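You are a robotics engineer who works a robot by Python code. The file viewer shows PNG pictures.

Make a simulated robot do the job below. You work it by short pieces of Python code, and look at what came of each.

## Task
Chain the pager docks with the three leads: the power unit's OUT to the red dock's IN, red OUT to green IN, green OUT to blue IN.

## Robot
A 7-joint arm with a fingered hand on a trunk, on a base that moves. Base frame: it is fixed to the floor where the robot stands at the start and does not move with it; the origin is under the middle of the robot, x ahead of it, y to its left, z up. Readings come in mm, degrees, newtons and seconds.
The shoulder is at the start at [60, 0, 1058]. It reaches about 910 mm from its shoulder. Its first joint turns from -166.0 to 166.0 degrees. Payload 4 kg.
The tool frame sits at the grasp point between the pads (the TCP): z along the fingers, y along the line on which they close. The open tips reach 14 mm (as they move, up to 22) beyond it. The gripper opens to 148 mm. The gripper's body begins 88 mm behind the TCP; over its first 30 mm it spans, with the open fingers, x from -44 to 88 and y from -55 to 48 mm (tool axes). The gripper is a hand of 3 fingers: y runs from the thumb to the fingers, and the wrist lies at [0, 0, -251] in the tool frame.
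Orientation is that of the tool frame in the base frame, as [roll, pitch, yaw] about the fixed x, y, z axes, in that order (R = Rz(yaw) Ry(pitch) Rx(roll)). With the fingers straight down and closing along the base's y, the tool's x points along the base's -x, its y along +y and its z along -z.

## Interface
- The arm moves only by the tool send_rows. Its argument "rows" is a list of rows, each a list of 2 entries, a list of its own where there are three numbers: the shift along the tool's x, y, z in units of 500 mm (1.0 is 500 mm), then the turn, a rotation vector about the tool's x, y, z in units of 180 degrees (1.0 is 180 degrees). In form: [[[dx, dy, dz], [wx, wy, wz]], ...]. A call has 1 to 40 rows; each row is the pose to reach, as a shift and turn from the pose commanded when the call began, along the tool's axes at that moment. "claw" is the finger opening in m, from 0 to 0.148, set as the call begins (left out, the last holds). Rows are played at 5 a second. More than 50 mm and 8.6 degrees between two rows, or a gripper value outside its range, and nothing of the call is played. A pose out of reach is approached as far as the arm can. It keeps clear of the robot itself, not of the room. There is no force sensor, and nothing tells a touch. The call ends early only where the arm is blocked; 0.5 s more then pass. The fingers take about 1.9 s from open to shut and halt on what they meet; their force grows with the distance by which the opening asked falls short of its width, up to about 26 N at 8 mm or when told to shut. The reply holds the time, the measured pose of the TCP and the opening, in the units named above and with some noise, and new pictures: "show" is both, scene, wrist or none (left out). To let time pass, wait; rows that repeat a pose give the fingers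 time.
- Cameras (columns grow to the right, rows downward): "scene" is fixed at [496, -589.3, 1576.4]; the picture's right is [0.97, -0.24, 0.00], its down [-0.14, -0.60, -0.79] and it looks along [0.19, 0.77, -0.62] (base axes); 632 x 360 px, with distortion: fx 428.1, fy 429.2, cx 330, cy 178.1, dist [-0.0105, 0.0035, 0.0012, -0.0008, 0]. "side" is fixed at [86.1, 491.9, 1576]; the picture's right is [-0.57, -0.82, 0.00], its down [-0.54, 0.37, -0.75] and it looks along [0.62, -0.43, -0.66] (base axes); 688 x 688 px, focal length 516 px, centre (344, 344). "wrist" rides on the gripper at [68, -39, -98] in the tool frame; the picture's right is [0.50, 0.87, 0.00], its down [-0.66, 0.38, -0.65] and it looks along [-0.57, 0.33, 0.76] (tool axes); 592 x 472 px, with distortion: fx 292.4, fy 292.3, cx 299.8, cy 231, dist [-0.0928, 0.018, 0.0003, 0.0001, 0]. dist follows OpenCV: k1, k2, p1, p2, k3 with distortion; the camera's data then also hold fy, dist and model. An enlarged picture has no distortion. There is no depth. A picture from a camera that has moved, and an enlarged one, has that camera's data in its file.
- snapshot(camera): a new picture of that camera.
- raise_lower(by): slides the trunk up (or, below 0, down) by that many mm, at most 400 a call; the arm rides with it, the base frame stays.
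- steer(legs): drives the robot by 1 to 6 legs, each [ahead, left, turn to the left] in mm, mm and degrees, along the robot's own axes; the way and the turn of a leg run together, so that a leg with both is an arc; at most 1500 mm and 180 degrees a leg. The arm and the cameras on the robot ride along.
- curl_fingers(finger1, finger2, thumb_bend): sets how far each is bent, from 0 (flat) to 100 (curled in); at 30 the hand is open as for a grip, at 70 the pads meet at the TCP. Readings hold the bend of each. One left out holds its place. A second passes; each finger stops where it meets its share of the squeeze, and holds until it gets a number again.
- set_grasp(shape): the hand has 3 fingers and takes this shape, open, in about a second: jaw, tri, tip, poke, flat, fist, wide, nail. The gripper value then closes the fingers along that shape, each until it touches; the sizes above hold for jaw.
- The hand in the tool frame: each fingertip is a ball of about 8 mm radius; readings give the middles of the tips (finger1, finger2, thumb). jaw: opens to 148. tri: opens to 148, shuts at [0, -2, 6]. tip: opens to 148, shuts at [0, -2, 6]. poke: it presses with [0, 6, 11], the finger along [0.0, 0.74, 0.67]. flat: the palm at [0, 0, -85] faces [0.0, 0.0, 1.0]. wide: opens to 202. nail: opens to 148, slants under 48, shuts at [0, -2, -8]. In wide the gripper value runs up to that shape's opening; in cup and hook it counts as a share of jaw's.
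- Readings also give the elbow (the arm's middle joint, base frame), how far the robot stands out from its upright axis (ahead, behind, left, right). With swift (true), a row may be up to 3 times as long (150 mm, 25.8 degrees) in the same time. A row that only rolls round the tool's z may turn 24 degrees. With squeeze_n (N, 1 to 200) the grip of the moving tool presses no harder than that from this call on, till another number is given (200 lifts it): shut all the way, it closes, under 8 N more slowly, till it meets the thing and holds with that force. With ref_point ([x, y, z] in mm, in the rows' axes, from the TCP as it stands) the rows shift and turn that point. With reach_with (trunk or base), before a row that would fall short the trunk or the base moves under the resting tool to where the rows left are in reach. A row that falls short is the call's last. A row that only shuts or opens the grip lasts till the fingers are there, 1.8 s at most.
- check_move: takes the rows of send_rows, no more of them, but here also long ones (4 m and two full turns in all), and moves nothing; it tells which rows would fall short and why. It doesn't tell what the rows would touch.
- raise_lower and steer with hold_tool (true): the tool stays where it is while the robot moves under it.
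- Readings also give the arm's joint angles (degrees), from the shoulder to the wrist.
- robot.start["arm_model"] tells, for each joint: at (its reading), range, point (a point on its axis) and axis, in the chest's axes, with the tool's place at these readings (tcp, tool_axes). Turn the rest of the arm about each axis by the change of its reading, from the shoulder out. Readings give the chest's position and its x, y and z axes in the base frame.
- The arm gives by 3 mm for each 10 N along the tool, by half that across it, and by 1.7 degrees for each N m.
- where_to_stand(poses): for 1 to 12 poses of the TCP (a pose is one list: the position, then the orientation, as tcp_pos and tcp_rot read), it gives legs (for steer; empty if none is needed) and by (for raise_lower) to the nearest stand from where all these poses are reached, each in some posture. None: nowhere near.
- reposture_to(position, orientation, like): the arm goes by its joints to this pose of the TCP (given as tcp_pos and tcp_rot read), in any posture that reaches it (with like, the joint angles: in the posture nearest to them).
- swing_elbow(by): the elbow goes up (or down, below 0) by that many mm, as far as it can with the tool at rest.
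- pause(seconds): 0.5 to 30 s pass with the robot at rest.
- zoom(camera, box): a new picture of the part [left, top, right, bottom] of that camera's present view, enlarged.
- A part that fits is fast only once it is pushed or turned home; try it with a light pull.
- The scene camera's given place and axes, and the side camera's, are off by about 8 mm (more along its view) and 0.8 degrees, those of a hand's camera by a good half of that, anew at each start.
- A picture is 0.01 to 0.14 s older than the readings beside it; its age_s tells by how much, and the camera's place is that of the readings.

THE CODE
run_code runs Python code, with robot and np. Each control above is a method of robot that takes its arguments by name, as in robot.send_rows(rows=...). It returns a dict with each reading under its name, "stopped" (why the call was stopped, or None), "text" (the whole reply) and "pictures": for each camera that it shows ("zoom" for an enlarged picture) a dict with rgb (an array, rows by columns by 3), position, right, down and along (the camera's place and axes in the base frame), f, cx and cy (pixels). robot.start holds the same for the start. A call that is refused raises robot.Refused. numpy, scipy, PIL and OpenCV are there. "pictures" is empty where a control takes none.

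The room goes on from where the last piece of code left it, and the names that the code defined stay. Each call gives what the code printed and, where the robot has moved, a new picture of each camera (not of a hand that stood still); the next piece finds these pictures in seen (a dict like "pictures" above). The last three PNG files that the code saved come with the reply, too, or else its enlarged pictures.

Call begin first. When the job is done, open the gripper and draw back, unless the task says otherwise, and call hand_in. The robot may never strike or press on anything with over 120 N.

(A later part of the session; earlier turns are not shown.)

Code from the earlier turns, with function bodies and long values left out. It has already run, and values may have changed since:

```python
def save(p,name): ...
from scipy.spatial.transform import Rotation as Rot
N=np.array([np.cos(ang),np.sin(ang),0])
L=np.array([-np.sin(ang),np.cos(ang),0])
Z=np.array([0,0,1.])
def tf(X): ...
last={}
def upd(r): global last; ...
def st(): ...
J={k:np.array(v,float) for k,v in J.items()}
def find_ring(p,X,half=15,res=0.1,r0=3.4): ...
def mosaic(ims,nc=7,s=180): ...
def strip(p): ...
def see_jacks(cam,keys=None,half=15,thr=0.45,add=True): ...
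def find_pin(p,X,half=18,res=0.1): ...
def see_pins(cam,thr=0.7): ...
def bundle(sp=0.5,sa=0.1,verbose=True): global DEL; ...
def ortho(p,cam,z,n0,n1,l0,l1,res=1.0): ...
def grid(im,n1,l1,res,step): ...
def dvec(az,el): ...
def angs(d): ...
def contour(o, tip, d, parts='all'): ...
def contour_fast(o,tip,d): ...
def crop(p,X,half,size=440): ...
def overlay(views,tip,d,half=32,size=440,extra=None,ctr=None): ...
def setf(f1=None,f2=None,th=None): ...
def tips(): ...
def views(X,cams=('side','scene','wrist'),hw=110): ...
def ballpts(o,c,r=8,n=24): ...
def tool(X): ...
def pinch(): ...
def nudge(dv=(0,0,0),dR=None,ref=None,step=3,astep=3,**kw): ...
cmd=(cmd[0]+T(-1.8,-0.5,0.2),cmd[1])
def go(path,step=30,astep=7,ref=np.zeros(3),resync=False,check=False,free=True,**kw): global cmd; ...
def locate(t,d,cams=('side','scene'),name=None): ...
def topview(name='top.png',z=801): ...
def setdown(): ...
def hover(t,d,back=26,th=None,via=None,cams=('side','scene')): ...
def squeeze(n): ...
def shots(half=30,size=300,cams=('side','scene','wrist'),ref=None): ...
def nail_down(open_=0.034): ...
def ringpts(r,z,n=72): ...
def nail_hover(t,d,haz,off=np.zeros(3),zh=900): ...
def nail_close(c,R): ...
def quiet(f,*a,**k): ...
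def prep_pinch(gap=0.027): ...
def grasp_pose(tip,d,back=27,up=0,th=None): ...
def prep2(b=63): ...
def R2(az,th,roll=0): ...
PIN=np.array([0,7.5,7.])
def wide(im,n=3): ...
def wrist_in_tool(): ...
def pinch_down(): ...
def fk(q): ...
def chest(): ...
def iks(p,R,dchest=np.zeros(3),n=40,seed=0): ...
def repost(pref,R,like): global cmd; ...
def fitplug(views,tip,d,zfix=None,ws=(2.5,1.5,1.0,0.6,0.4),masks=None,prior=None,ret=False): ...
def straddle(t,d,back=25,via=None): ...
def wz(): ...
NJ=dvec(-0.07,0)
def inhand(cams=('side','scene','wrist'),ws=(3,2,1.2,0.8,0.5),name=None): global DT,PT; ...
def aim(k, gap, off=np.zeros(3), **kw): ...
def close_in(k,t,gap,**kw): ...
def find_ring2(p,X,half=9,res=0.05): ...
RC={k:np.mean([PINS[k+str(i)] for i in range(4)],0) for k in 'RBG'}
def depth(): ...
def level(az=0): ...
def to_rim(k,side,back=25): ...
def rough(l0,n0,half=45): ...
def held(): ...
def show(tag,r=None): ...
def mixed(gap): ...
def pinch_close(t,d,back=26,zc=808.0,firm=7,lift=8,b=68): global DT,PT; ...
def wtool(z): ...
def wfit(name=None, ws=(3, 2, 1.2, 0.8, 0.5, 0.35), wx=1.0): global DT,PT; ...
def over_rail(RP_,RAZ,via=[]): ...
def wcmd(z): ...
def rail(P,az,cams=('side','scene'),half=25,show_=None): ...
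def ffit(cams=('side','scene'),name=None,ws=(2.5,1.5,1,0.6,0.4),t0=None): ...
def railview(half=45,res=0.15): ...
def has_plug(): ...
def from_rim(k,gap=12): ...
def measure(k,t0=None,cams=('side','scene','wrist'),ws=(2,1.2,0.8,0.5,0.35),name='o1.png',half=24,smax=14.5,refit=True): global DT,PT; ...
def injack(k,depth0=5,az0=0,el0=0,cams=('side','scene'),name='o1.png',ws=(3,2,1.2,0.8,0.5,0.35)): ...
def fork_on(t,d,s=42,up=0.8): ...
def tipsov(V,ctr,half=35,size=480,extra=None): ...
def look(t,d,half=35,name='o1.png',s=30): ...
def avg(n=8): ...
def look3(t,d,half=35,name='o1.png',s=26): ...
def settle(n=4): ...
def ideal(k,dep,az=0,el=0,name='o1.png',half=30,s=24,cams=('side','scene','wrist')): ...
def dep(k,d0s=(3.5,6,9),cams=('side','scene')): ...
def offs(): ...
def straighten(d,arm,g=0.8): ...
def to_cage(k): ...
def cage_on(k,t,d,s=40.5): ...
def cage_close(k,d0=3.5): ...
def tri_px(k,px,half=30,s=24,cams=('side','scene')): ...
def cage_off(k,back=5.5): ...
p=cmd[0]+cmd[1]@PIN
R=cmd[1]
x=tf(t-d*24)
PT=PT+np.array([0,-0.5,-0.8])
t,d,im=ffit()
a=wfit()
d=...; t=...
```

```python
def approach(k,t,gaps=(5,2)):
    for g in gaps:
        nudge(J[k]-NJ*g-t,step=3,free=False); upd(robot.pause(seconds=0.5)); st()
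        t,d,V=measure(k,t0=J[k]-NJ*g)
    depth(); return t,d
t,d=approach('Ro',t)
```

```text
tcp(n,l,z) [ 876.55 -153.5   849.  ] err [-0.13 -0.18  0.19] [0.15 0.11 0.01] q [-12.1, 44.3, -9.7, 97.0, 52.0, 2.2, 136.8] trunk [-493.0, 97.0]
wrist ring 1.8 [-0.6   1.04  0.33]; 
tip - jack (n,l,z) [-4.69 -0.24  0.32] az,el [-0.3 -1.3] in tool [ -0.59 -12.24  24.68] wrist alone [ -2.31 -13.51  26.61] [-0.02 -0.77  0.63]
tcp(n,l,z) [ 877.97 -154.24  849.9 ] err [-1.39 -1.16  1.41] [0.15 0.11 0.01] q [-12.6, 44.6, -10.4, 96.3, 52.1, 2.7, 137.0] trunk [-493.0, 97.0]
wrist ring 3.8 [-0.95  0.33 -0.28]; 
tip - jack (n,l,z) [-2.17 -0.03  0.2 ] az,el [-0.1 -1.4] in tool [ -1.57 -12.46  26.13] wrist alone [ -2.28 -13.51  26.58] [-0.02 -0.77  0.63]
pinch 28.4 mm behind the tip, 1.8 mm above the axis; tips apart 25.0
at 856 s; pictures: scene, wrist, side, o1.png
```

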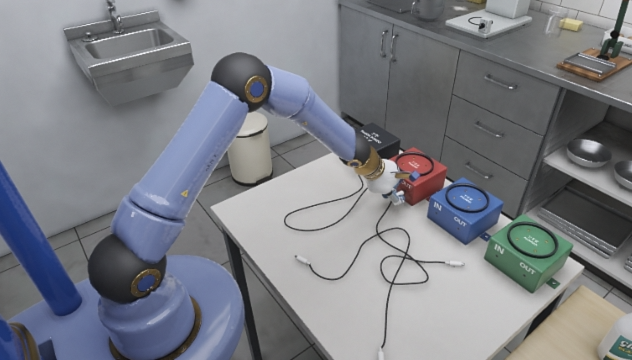

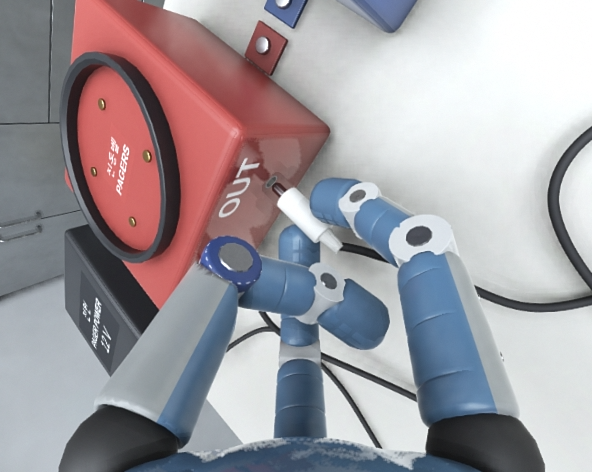

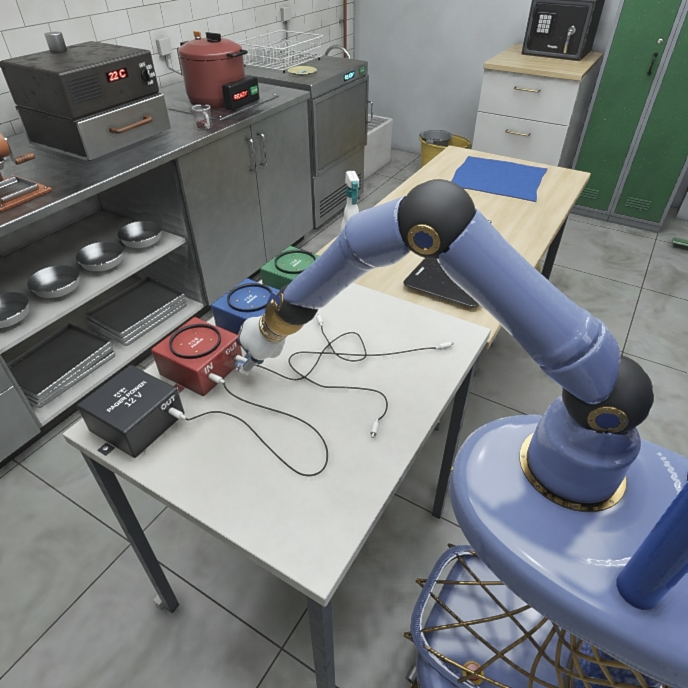

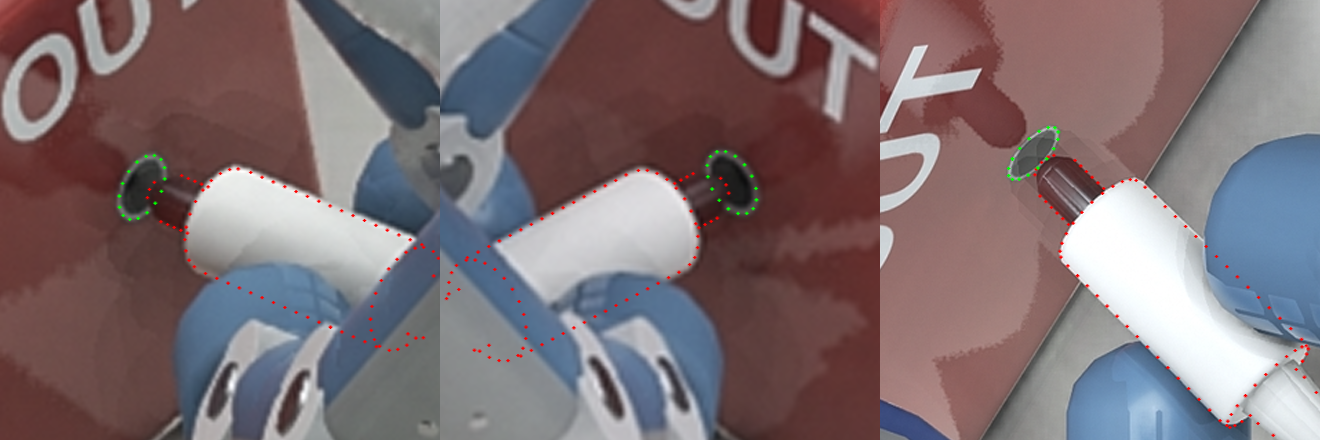

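```python
def feed(k,steps=(4,2.5,2),dv0=np.zeros(3),goal=3.35):
    ims=[]; x=-2
    for i,s in enumerate(steps):
        nudge(NJ*s+(dv0 if i==0 else 0),step=1.2,free=False); upd(robot.pause(seconds=0.5)); st()
        x=min(x+s*0.75,3.6); o=dep(k,(x,x-1)); x=o[0]; wfit(); depth()
        ims.append(ideal(k,x,name=None))
        if x>goal or abs(offs()[1])>4: break
    save(np.vstack(ims),'o1.png'); return x
x=feed('Ro',dv0=-Z*0.2)
```

```text
tcp(n,l,z) [ 881.24 -154.27  849.6 ] err [-2.12 -1.19  1.31] [0.15 0.11 0.01] q [-13.3, 45.2, -11.5, 95.4, 52.3, 3.5, 137.4] trunk [-493.0, 97.0]
Ro depth fits [0.99, 0.99]
wrist fit: in tool [ -1.71 -13.17  26.32] [-0.   -0.78  0.63] az,el [-1.3 -1.2]
pinch 28.0 mm behind the tip, 1.8 mm above the axis; tips apart 24.2
tcp(n,l,z) [ 884.29 -154.31  850.1 ] err [-1.58 -1.23  1.81] [0.25 0.21 0.11] q [-13.7, 45.6, -12.2, 94.8, 52.4, 4.1, 137.6] trunk [-493.0, 97.0]
Ro depth fits [2.12, 2.12]
wrist fit: in tool [ -1.89 -12.77  25.57] [-0.02 -0.79  0.61] az,el [-0.4  0.1]
pinch 27.4 mm behind the tip, 1.4 mm above the axis; tips apart 22.8
tcp(n,l,z) [ 887.77 -153.13  849.8 ] err [-0.09 -0.04  1.51] [0.15 0.01 0.11] q [-14.2, 45.9, -13.0, 94.0, 52.4, 4.7, 138.0] trunk [-493.0, 97.0]
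Ro depth fits [1.16, 1.19]
wrist fit: in tool [ -0.22 -15.06  25.16] [ 0.01 -0.84  0.54] az,el [-1.8  5.1]
pinch 28.6 mm behind the tip, 3.3 mm above the axis; tips apart 26.0
at 861 s; pictures: scene, wrist, side, o1.png
```

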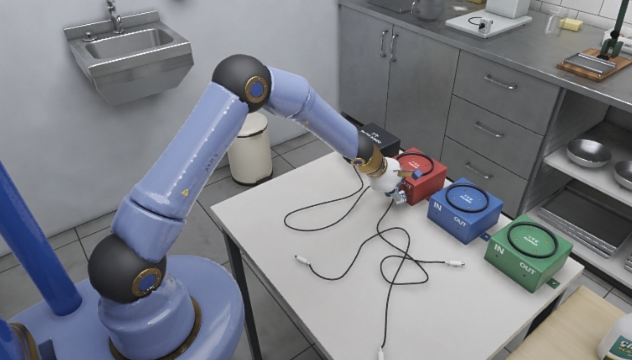

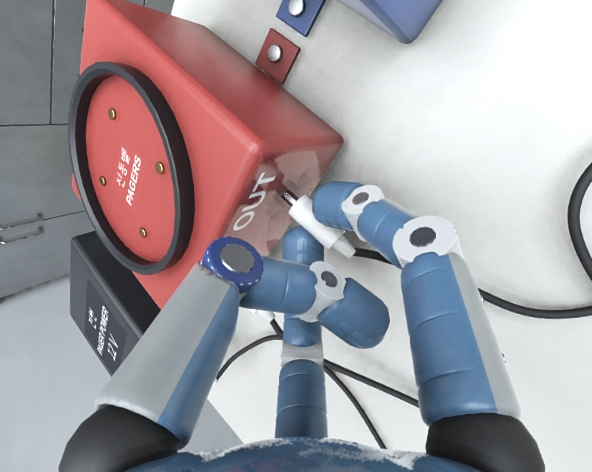

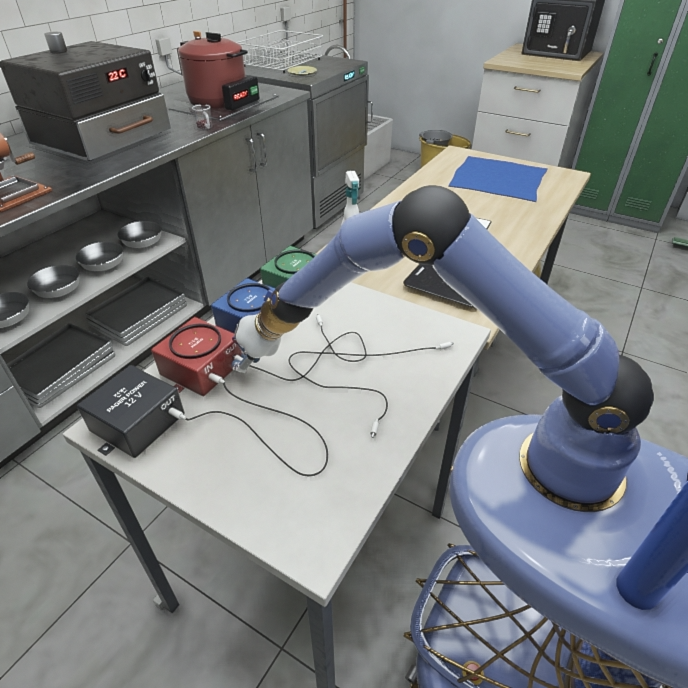

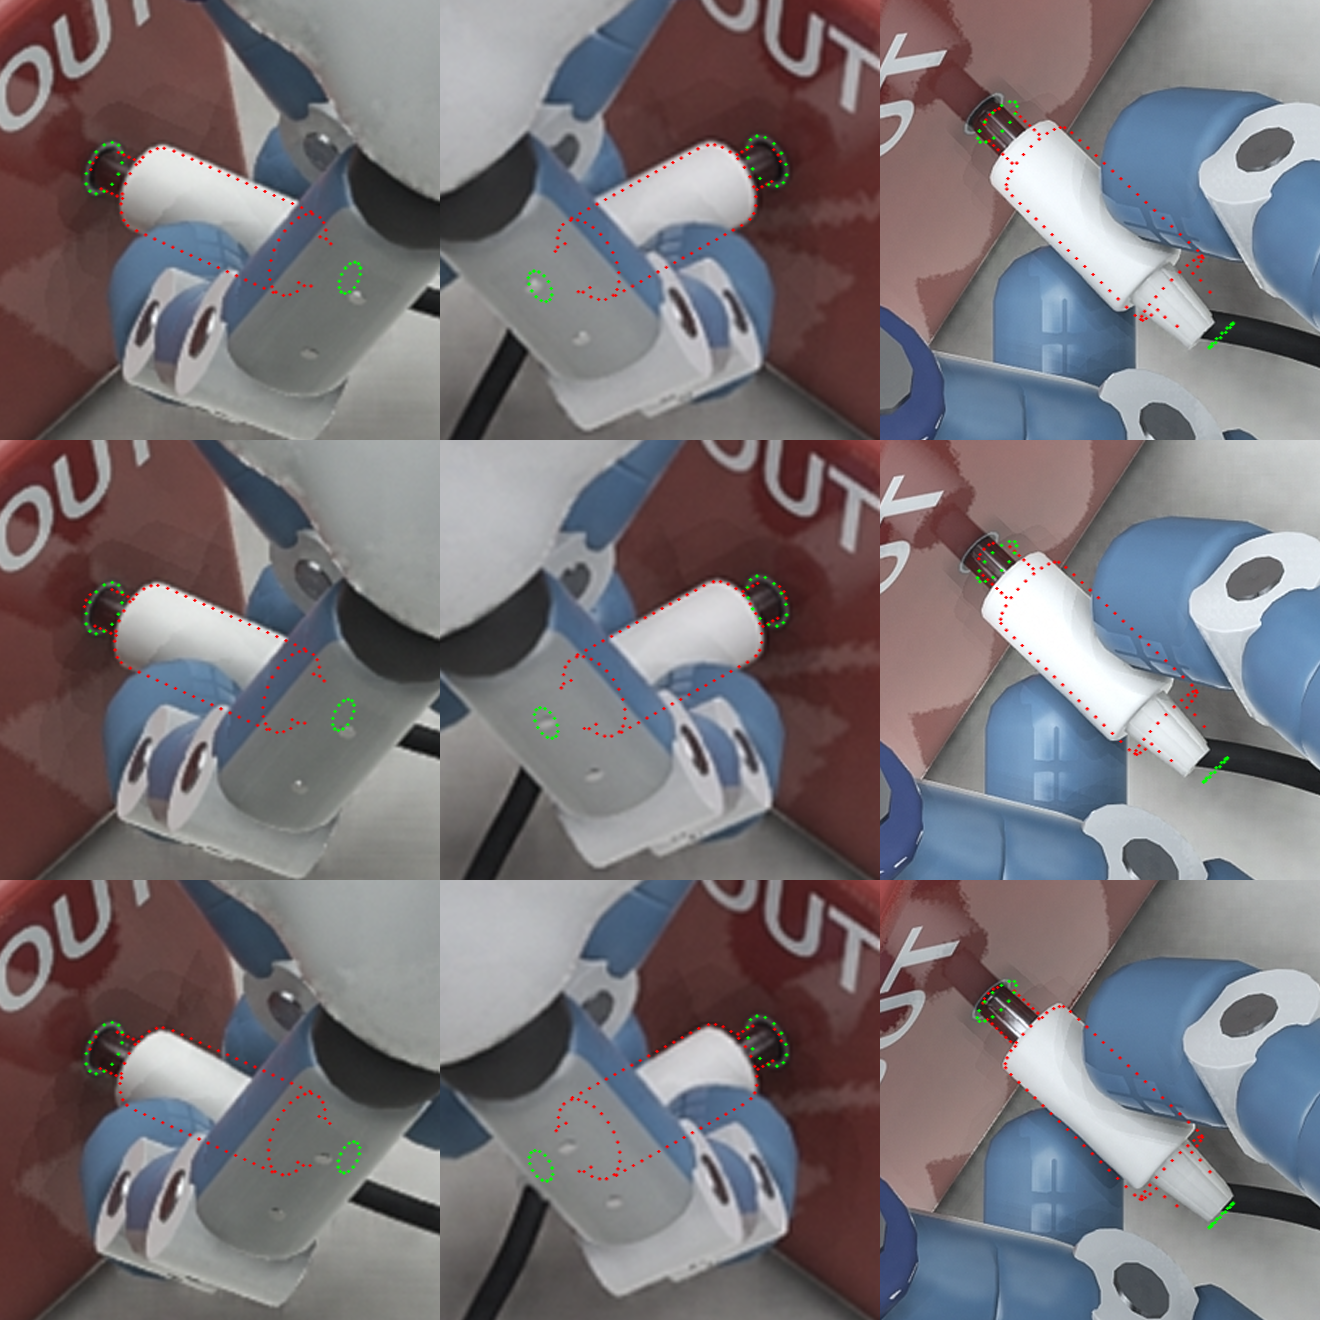

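```python
squeeze(7); setf(68,68)
nudge(-NJ*14,step=2,free=False); upd(robot.pause(seconds=0.5)); st()
PT=np.array([0,-10.,23.]); DT=np.array([0,-0.83,0.55]); a=wfit(); depth()
t,d,im=ffit(); save(np.hstack([im,a]),'o1.png')
```

```text
bend [68.0, 66.0, 100.0] tips [[10.4, 4.9, 7.0], [-12.9, 6.7, 7.2], [0.6, 27.9, -38.9]]
tcp(n,l,z) [ 874.6  -153.94  847.4 ] err [ 0.74 -0.87 -0.89] [0.15 0.21 0.21] q [-11.7, 43.9, -9.1, 97.6, 52.3, 1.6, 136.3] trunk [-493.0, 97.0]
wrist fit: in tool [-1.73 -8.46 25.97] [-0.01 -0.76  0.65] az,el [-0.8 -2.8]
pinch 22.7 mm behind the tip, 5.0 mm above the axis; tips apart 24.3
fixed fit [ 894.3  -153.47  834.44] [-0.7 -2.9] minus expected [-2.28 -1.54  1.36]
at 865 s; pictures: scene, wrist, side, o1.png
```

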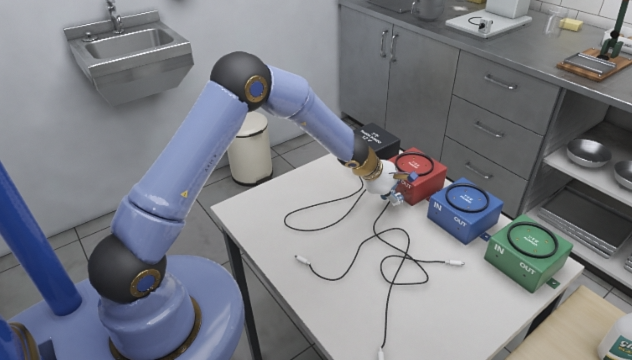

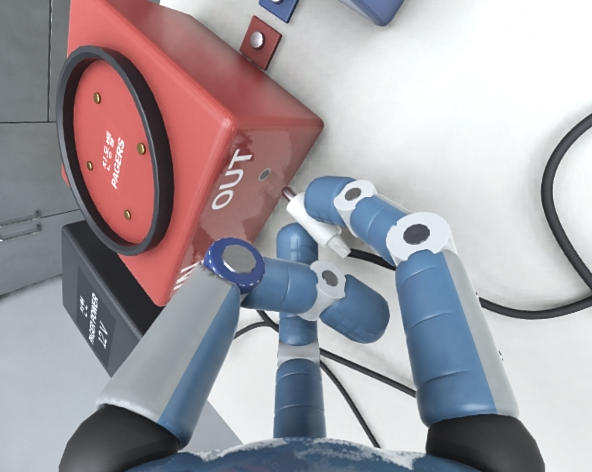

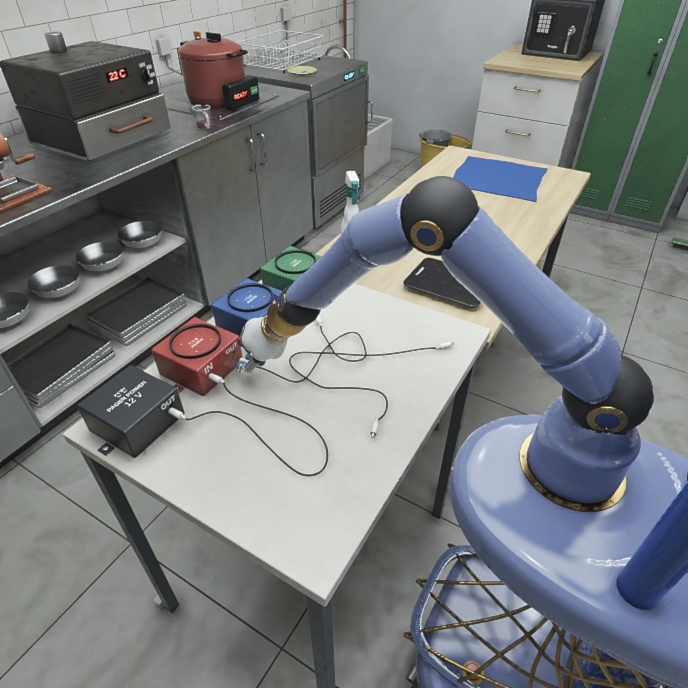

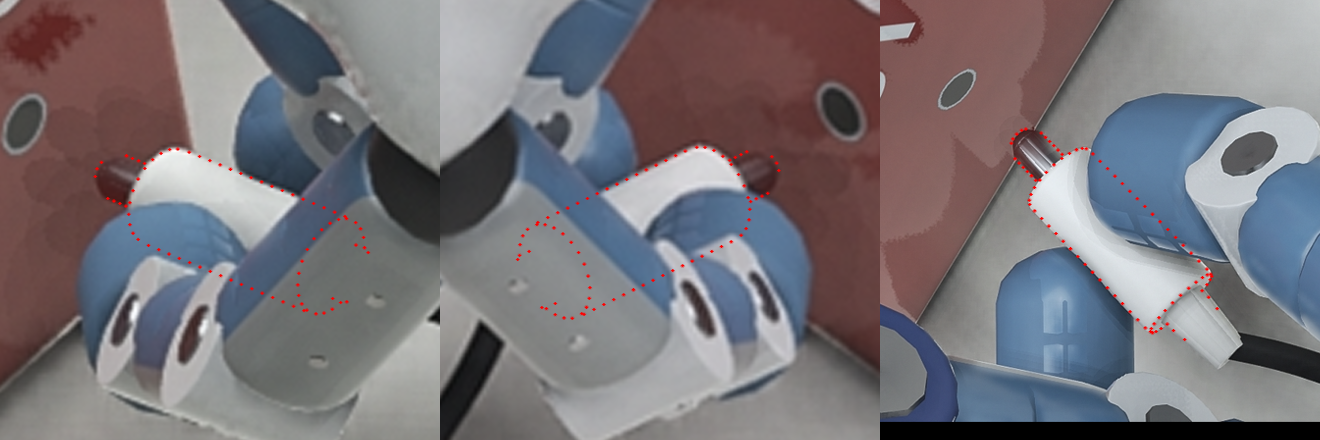

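```python
def rim_press(k,side,back=24,zp=886.8):
    global PT
    to_rim(k,side,back=back)
    a=wfit(); depth(); t,d,im=ffit()
    x=tf(t-d*22); print('axis at the pinch',x)
    lr=tf(RC[k])[1]+side*50.1
    if abs(lr-x[1])>4: save(np.hstack([im,a]),'o1.png'); print('too far off'); return False
    nudge(L*(lr-x[1]),step=1.5,free=False)
    nudge(Z*(zp-(cmd[0]+cmd[1]@PIN)[2]),step=1.5,free=False); upd(robot.pause(seconds=0.5)); st(); print(last['bend'],last['fingertips'])
    PT=PT+np.array([0,-1.2,-1.4]); quiet(wfit)
    setf(66.2,66.2); st(); PT=PT+np.array([0,-0.7,-1.0]); a=wfit(); depth()
    t,d,im=ffit()
    print('tips',[tf(cmd[0]+cmd[1]@np.array(x)) for x in last['fingertips'][:2]])
    save(np.hstack([im,a]),'o1.png'); return True
rim_press('R',-1,back=23)
```

```text
every row is in reach
fingertips at the last pose, as now bent (base frame): [[962.0, 230.0, 899.0], [951.0, 252.0, 898.0], [914.0, 221.0, 918.0]]
tcp(n,l,z) [ 969.59 -169.74  908.2 ] err [-1.13  0.13  1.49] [-0.07 -0.01  0.03] q [-16.2, 53.0, -24.2, 72.0, 42.0, 20.4, 153.2] trunk [-493.0, 97.0]
wrist fit: in tool [-1.8  -9.32 24.99] [-0.02 -0.8   0.6 ] az,el [0.6 3.6]
pinch 22.5 mm behind the tip, 5.2 mm above the axis; tips apart 23.6
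fixed fit [ 991.02 -169.88  896.18] [0.7 3.5] minus expected [-3.07 -1.61  2.34]
axis at the pinch [ 969.06 -170.16  894.84]
tcp(n,l,z) [ 970.77 -168.3   899.5 ] err [ 0.06 -0.14  2.5 ] [-0.07 -0.21 -0.07] q [-16.0, 53.8, -23.4, 72.0, 42.5, 19.2, 152.6] trunk [-493.0, 97.0]
[66.0, 69.0, 100.0] [[13.3, 5.7, 7.1], [-10.8, 3.3, 5.9], [0.0, 27.0, -39.9]]
bend [66.0, 66.0, 100.0] tips [[13.5, 9.4, 4.6], [-14.4, 6.0, 5.8], [0.1, 26.5, -43.5]]
tcp(n,l,z) [ 971.05 -168.42  898.  ] err [ 0.33 -0.26  1.  ] [-0.17 -0.01 -0.07] q [-16.0, 54.0, -23.4, 72.0, 42.5, 19.3, 152.7] trunk [-493.0, 97.0]
wrist fit: in tool [ -1.63 -11.48  19.46] [-0.09 -0.76  0.64] az,el [4.6 0.7]
pinch 23.9 mm behind the tip, -1.4 mm above the axis; tips apart 27.9
fixed fit [ 990.31 -167.27  888.47] [ 4.2 -4.2] minus expected [-1.81 -0.56 -1.25]
tips [array([ 966.48, -181.65,  887.41]), array([ 970.05, -153.77,  888.65])]
at 876 s; pictures: scene, wrist, side, o1.png
```

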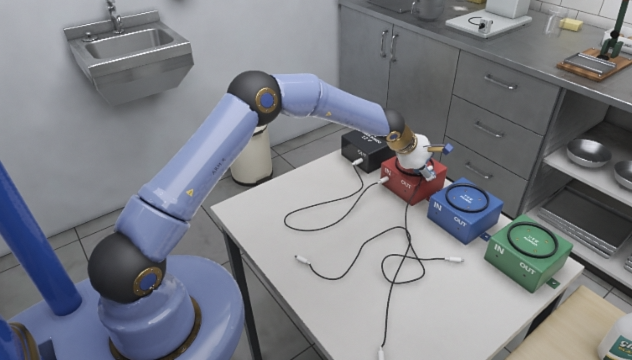

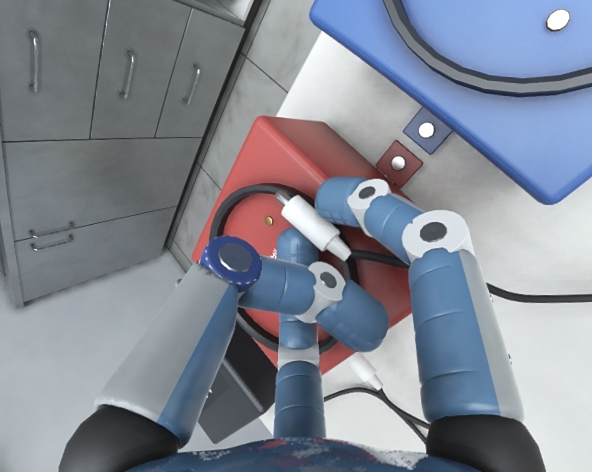

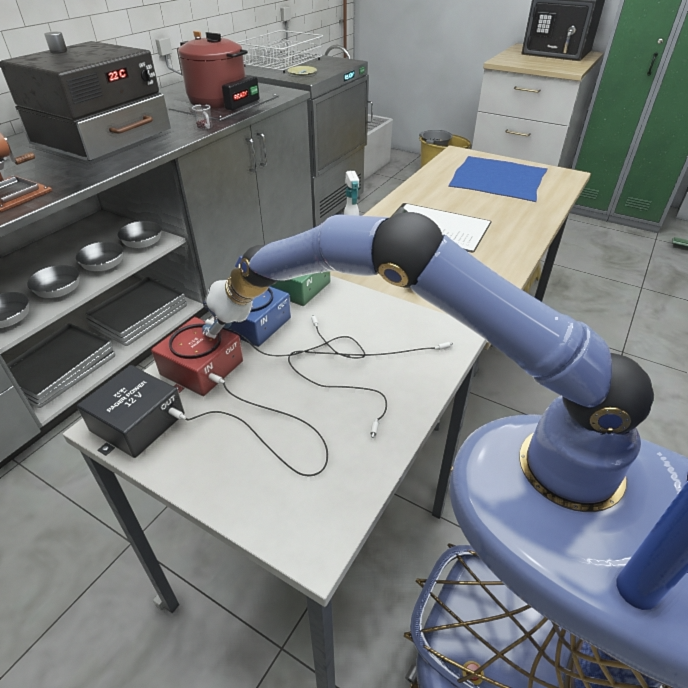

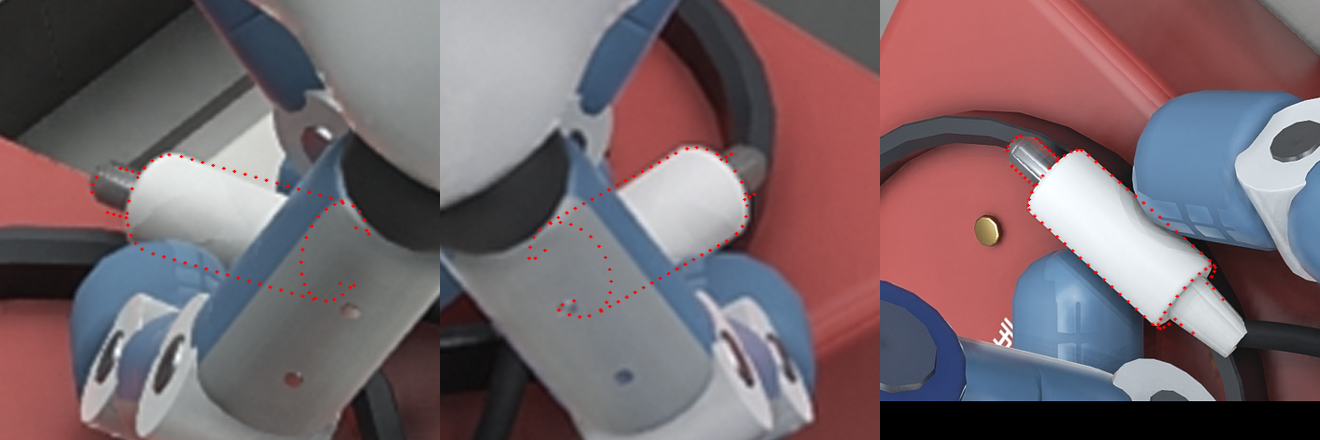

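```python
def rim_close():
    setf(68,68); squeeze(12); setf(68.5,68.5); quiet(wfit); depth()
    nudge(Z*7,step=2.5,free=False); upd(robot.pause(seconds=0.5)); st(); squeeze(13); setf(68.6,68.6); a=wfit(); depth()
    t,d,im=ffit(); save(np.hstack([im,a]),'o1.png')
rim_close()
```

```text
bend [65.0, 67.0, 100.0] tips [[13.0, 7.3, 7.5], [-10.9, 7.1, 7.2], [0.2, 27.0, -38.4]]
bend [66.0, 67.0, 100.0] tips [[12.9, 7.4, 6.6], [-10.9, 8.5, 6.9], [0.5, 25.9, -40.6]]
pinch 24.7 mm behind the tip, -1.7 mm above the axis; tips apart 23.8
tcp(n,l,z) [ 971.54 -168.31  903.3 ] err [ 0.82 -0.15 -0.7 ] [-0.17 -0.01 -0.07] q [-16.4, 53.5, -24.1, 71.8, 42.3, 20.0, 153.2] trunk [-493.0, 97.0]
bend [66.0, 67.0, 100.0] tips [[12.4, 6.5, 7.7], [-10.8, 7.1, 6.8], [-0.4, 26.8, -43.2]]
wrist fit: in tool [ -1.86 -13.42  20.08] [-0.1  -0.82  0.56] az,el [5.1 6.2]
pinch 24.1 mm behind the tip, -0.9 mm above the axis; tips apart 23.2
fixed fit [ 991.4  -168.24  896.35] [ 1.9 -2.2] minus expected [-2.6  -1.75 -1.17]
at 882 s; pictures: scene, wrist, side, o1.png
```

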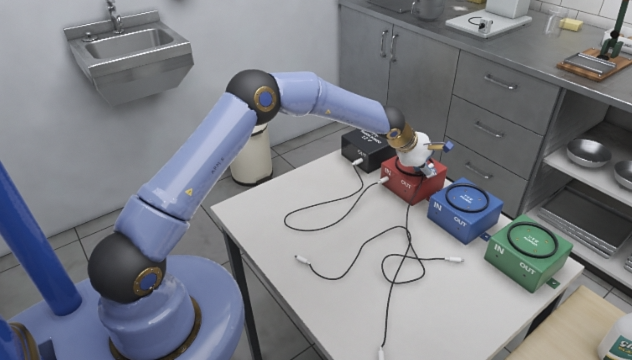

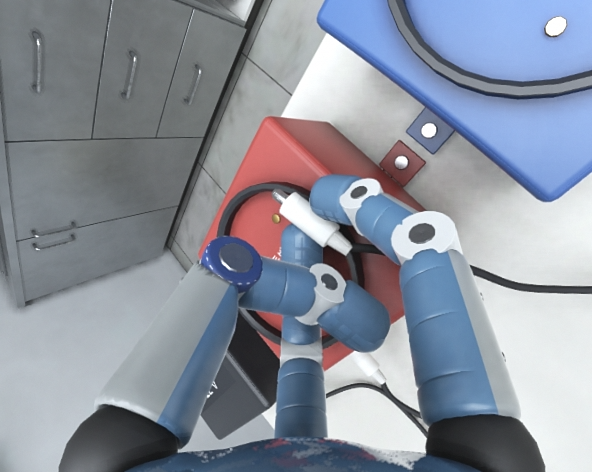

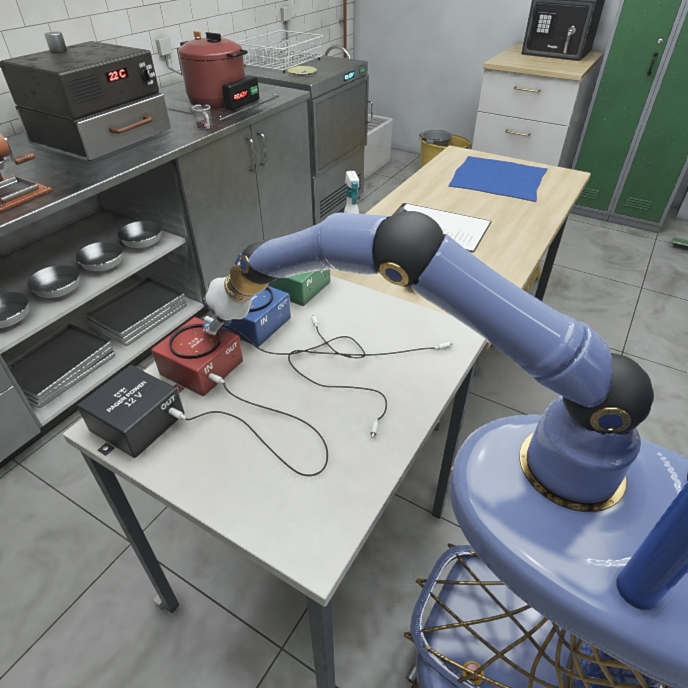

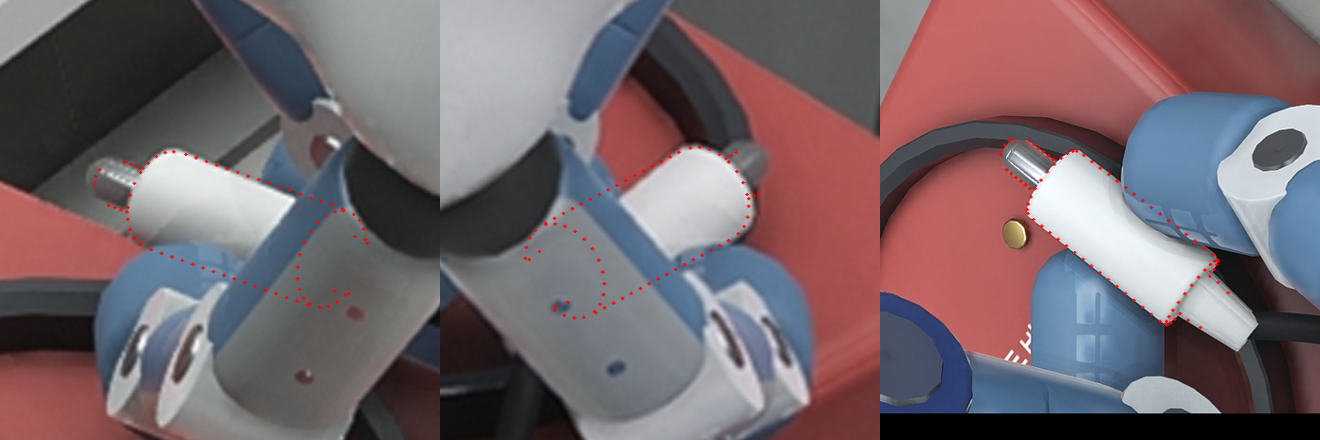

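```python
def relevel(k,t,d,gap=12):
    # turn about the tip so that the plug points along the jack
    w=np.cross(d,NJ); s=np.linalg.norm(w); dR=Rot.from_rotvec(w/s*np.arcsin(s)).as_matrix()
    ref=(t-cmd[0])@cmd[1]
    go([(J[k]-NJ*gap,dR@cmd[1])],ref=ref,step=3,astep=1.5,free=False); upd(robot.pause(seconds=0.5)); st()
if from_rim('Ro'):
    t,d,V=measure('Ro'); depth()
    if np.abs(angs(d)).max()>1.5: relevel('Ro',t,d); t,d,V=measure('Ro')
    t,d=approach('Ro',t)
```

```text
every row is in reach
fingertips at the last pose, as now bent (base frame): [[862.0, 202.0, 837.0], [854.0, 225.0, 836.0], [815.0, 200.0, 866.0]]
tcp(n,l,z) [ 873.17 -152.98  845.9 ] err [ 1.14 -0.2  -0.  ] [-0.03  0.07  0.19] q [-23.8, 47.2, -24.7, 94.2, 48.0, 10.9, 151.5] trunk [-493.0, 97.0]
wrist ring 4.8 [0.01 0.86 0.53]; 
tip - jack (n,l,z) [-12.68  -1.25  -0.27] az,el [-0.1 -3.3] in tool [ -0.41 -11.44  19.22] wrist alone [ -1.69 -13.02  21.03] [-0.08 -0.79  0.6 ]
pinch 24.2 mm behind the tip, -1.1 mm above the axis; tips apart 23.2
tcp(n,l,z) [ 873.54 -153.36  844.6 ] err [ 1.34 -1.84 -0.33] [ 0.05 -0.04  0.18] q [-18.2, 45.2, -15.9, 97.5, 49.1, 2.4, 146.9] trunk [-493.0, 97.0]
wrist ring 5.6 [0.47 0.91 0.86]; 
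tip - jack (n,l,z) [-8.18 -1.54  0.75] az,el [-0.4 -0.4] in tool [ -0.82 -14.94  20.54] wrist alone [ -1.75 -12.87  21.31] [-0.08 -0.78  0.62]
tcp(n,l,z) [ 873.53 -149.96  843.5 ] err [-1.85  0.01 -0.68] [ 0.05 -0.04  0.18] q [-18.9, 45.7, -16.8, 96.8, 49.4, 2.9, 147.2] trunk [-493.0, 97.0]
wrist ring 4.1 [-0.25  0.51  0.15]; 
tip - jack (n,l,z) [-4.66 -0.44  1.57] az,el [-0.8 -0.1] in tool [  1.15 -19.07  21.31] wrist alone [ -1.55 -12.96  21.11] [-0.08 -0.78  0.61]
tcp(n,l,z) [ 877.52 -150.09  841.7 ] err [-0.52 -0.56 -0.91] [ 0.05 -0.04  0.08] q [-19.1, 46.4, -17.2, 95.9, 49.5, 3.3, 147.4] trunk [-493.0, 97.0]
wrist ring 3.6 [-0.67  0.96  0.18]; 
tip - jack (n,l,z) [-1.97 -0.15 -0.35] az,el [-0.3 -1.1] in tool [  0.8  -17.93  20.59] wrist alone [ -1.38 -12.91  20.82] [-0.09 -0.78  0.63]
pinch 24.0 mm behind the tip, -1.8 mm above the axis; tips apart 23.2
at 894 s; pictures: scene, wrist, side, o1.png
```

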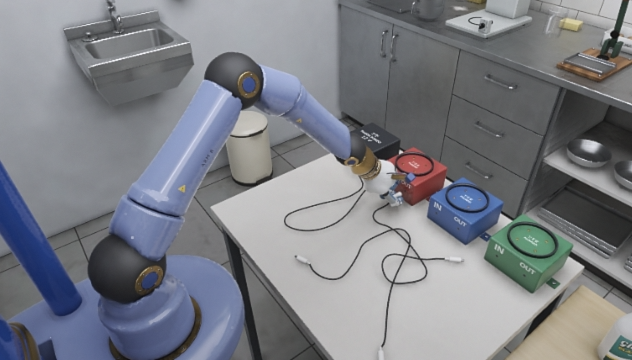

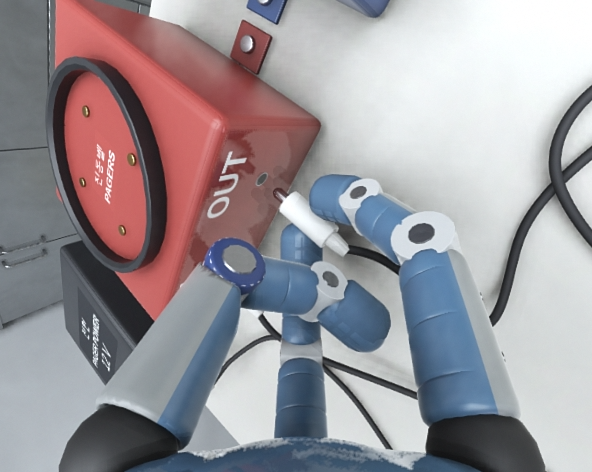

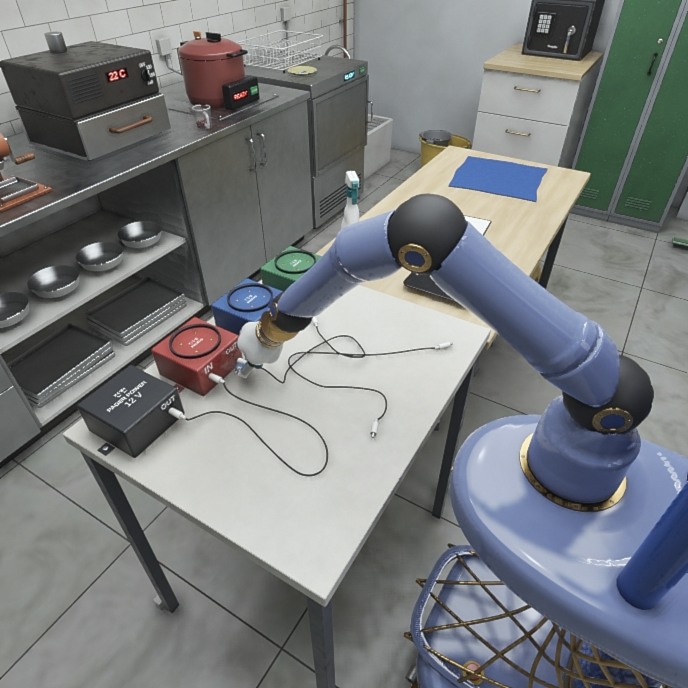

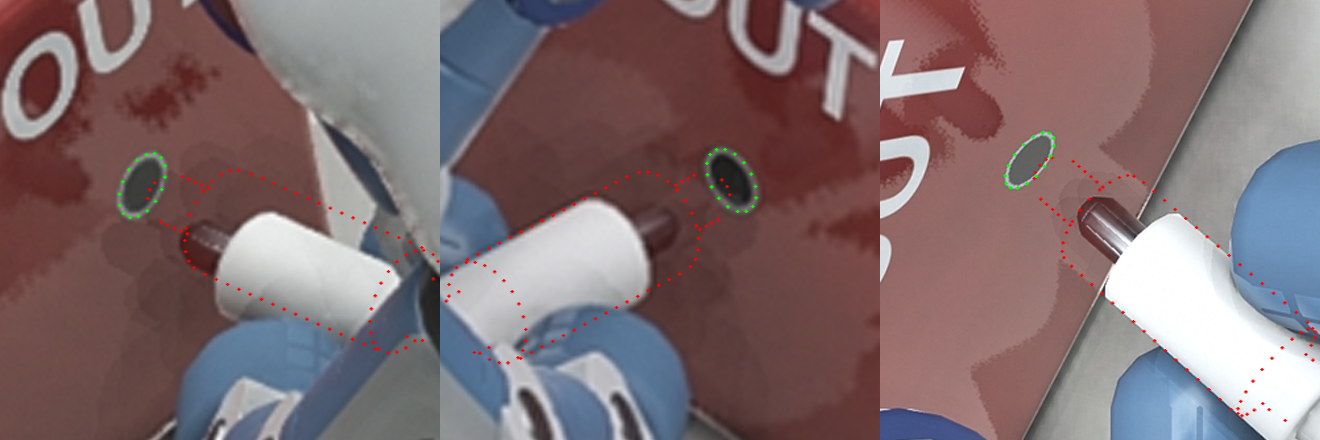

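```python
PM=np.array([-0.4,-11.4,19.2])
def meas2(k,name='o1.png'):
    global PM
    t0=cmd[0]+cmd[1]@PM
    t,d,V=measure(k,t0=t0,ws=(3,2,1.2,0.8,0.5,0.35),name=name)
    e=np.linalg.norm(t-t0); print('off the prediction by %.1f'%e)
    if e<3: PM=(t-cmd[0])@cmd[1]
    return t,d,e
t,d,e=meas2('Ro')
```

```text
wrist ring 3.7 [-0.67  0.96  0.18]; 
tip - jack (n,l,z) [-7.42  1.63 -2.88] az,el [-0.3 -1. ] in tool [ -0.46 -11.97  19.16] wrist alone [ -1.39 -12.9   20.82] [-0.09 -0.78  0.63]
off the prediction by 0.7
at 894 s; pictures: o1.png
```

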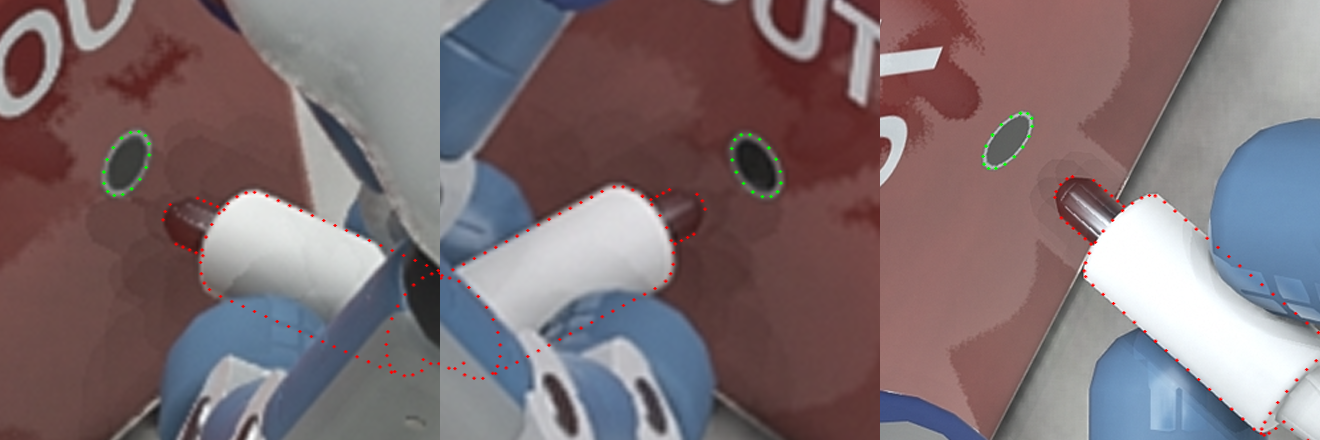

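```python
def approach(k,t,gaps=(4.5,2)):
    for g in gaps:
        nudge(J[k]-NJ*g-t,step=3,free=False); upd(robot.pause(seconds=0.5)); st()
        t,d,e=meas2(k)
        if e>3: print('doubtful fit'); break
    depth(); return t,d
t,d=approach('Ro',t)
```

```text
tcp(n,l,z) [ 879.04 -152.09  845.9 ] err [-1.91 -0.93  0.41] [ 0.05 -0.04  0.08] q [-19.5, 46.4, -18.0, 95.4, 49.5, 4.2, 147.6] trunk [-493.0, 97.0]
wrist ring 1.8 [-1.3   1.25  0.03]; 
tip - jack (n,l,z) [-5.08 -0.06  0.3 ] az,el [-1.  -0.3] in tool [ -0.84 -11.96  20.45] wrist alone [ -1.53 -12.98  21.13] [-0.08 -0.79  0.61]
off the prediction by 0.7
tcp(n,l,z) [ 883.52 -152.11  845.4 ] err [-0.52 -1.01  0.21] [ 0.05 -0.04  0.18] q [-20.0, 47.1, -18.9, 94.4, 49.6, 4.9, 147.9] trunk [-493.0, 97.0]
wrist ring 3.2 [-0.31 -0.   -0.16]; 
tip - jack (n,l,z) [-1.17  0.34  0.  ] az,el [-0.6 -0.8] in tool [ -1.17 -11.61  19.92] wrist alone [ -1.48 -12.98  21.07] [-0.08 -0.78  0.62]
off the prediction by 0.9
pinch 24.2 mm behind the tip, -1.4 mm above the axis; tips apart 23.2
at 897 s; pictures: scene, wrist, side, o1.png
```

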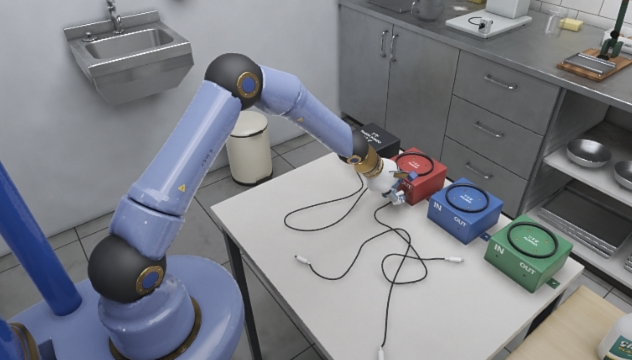

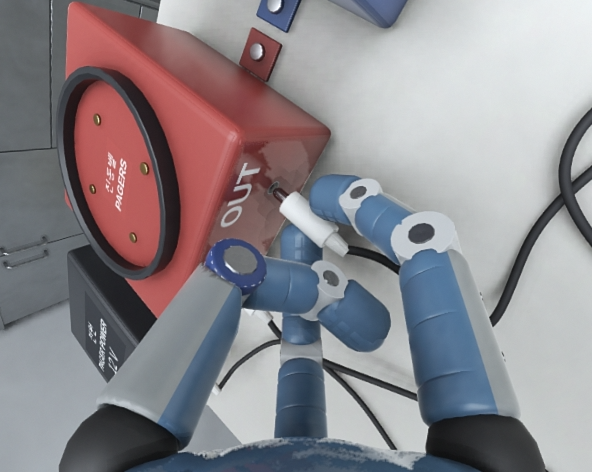

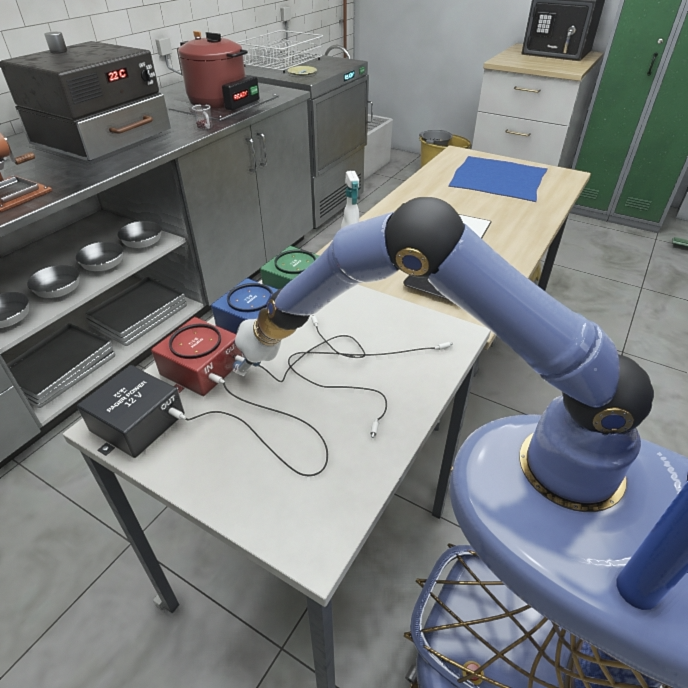

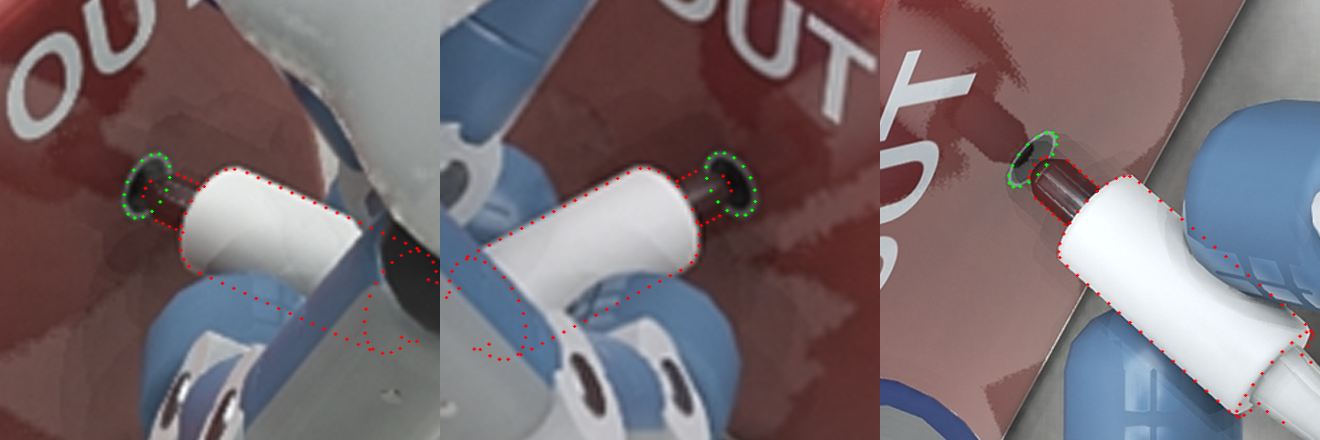

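```python
def feed(k,steps,x=-1.2,goal=3.35):
    ims=[]
    for s,dv in steps:
        nudge(NJ*s+dv,step=1.2,free=False); upd(robot.pause(seconds=0.5)); st()
        x=min(x+s*0.7,3.6); o=dep(k,(x,x-1)); x=o[0]; wfit(); depth()
        ims.append(ideal(k,x,name=None))
        if x>goal or abs(offs()[1])>3.5: break
    save(np.vstack(ims),'o1.png'); return x
x=feed('Ro',[(3,-L*0.3-Z*0.2),(2,-Z*0.5)])
```

```text
tcp(n,l,z) [ 887.12 -151.63  845.  ] err [ 0.09 -0.23  0.01] [ 0.05 -0.04  0.18] q [-20.1, 47.5, -19.4, 93.7, 49.7, 5.4, 148.1] trunk [-493.0, 97.0]
Ro depth fits [0.91, 0.91]
wrist fit: in tool [ -1.55 -12.82  20.97] [-0.07 -0.79  0.61] az,el [-1.1  0.3]
pinch 24.0 mm behind the tip, -1.1 mm above the axis; tips apart 23.2
tcp(n,l,z) [ 887.41 -150.99  844.5 ] err [-1.63  0.41  0.01] [0.06 0.06 0.18] q [-20.4, 47.8, -19.8, 93.3, 49.7, 5.8, 148.3] trunk [-493.0, 97.0]
Ro depth fits [1.93, 1.8]
wrist fit: in tool [ -0.43 -12.31  18.63] [ 0.01 -0.72  0.7 ] az,el [-5.8 -6.6]
pinch 22.0 mm behind the tip, -4.0 mm above the axis; tips apart 25.7
at 899 s; pictures: scene, wrist, side, o1.png
```

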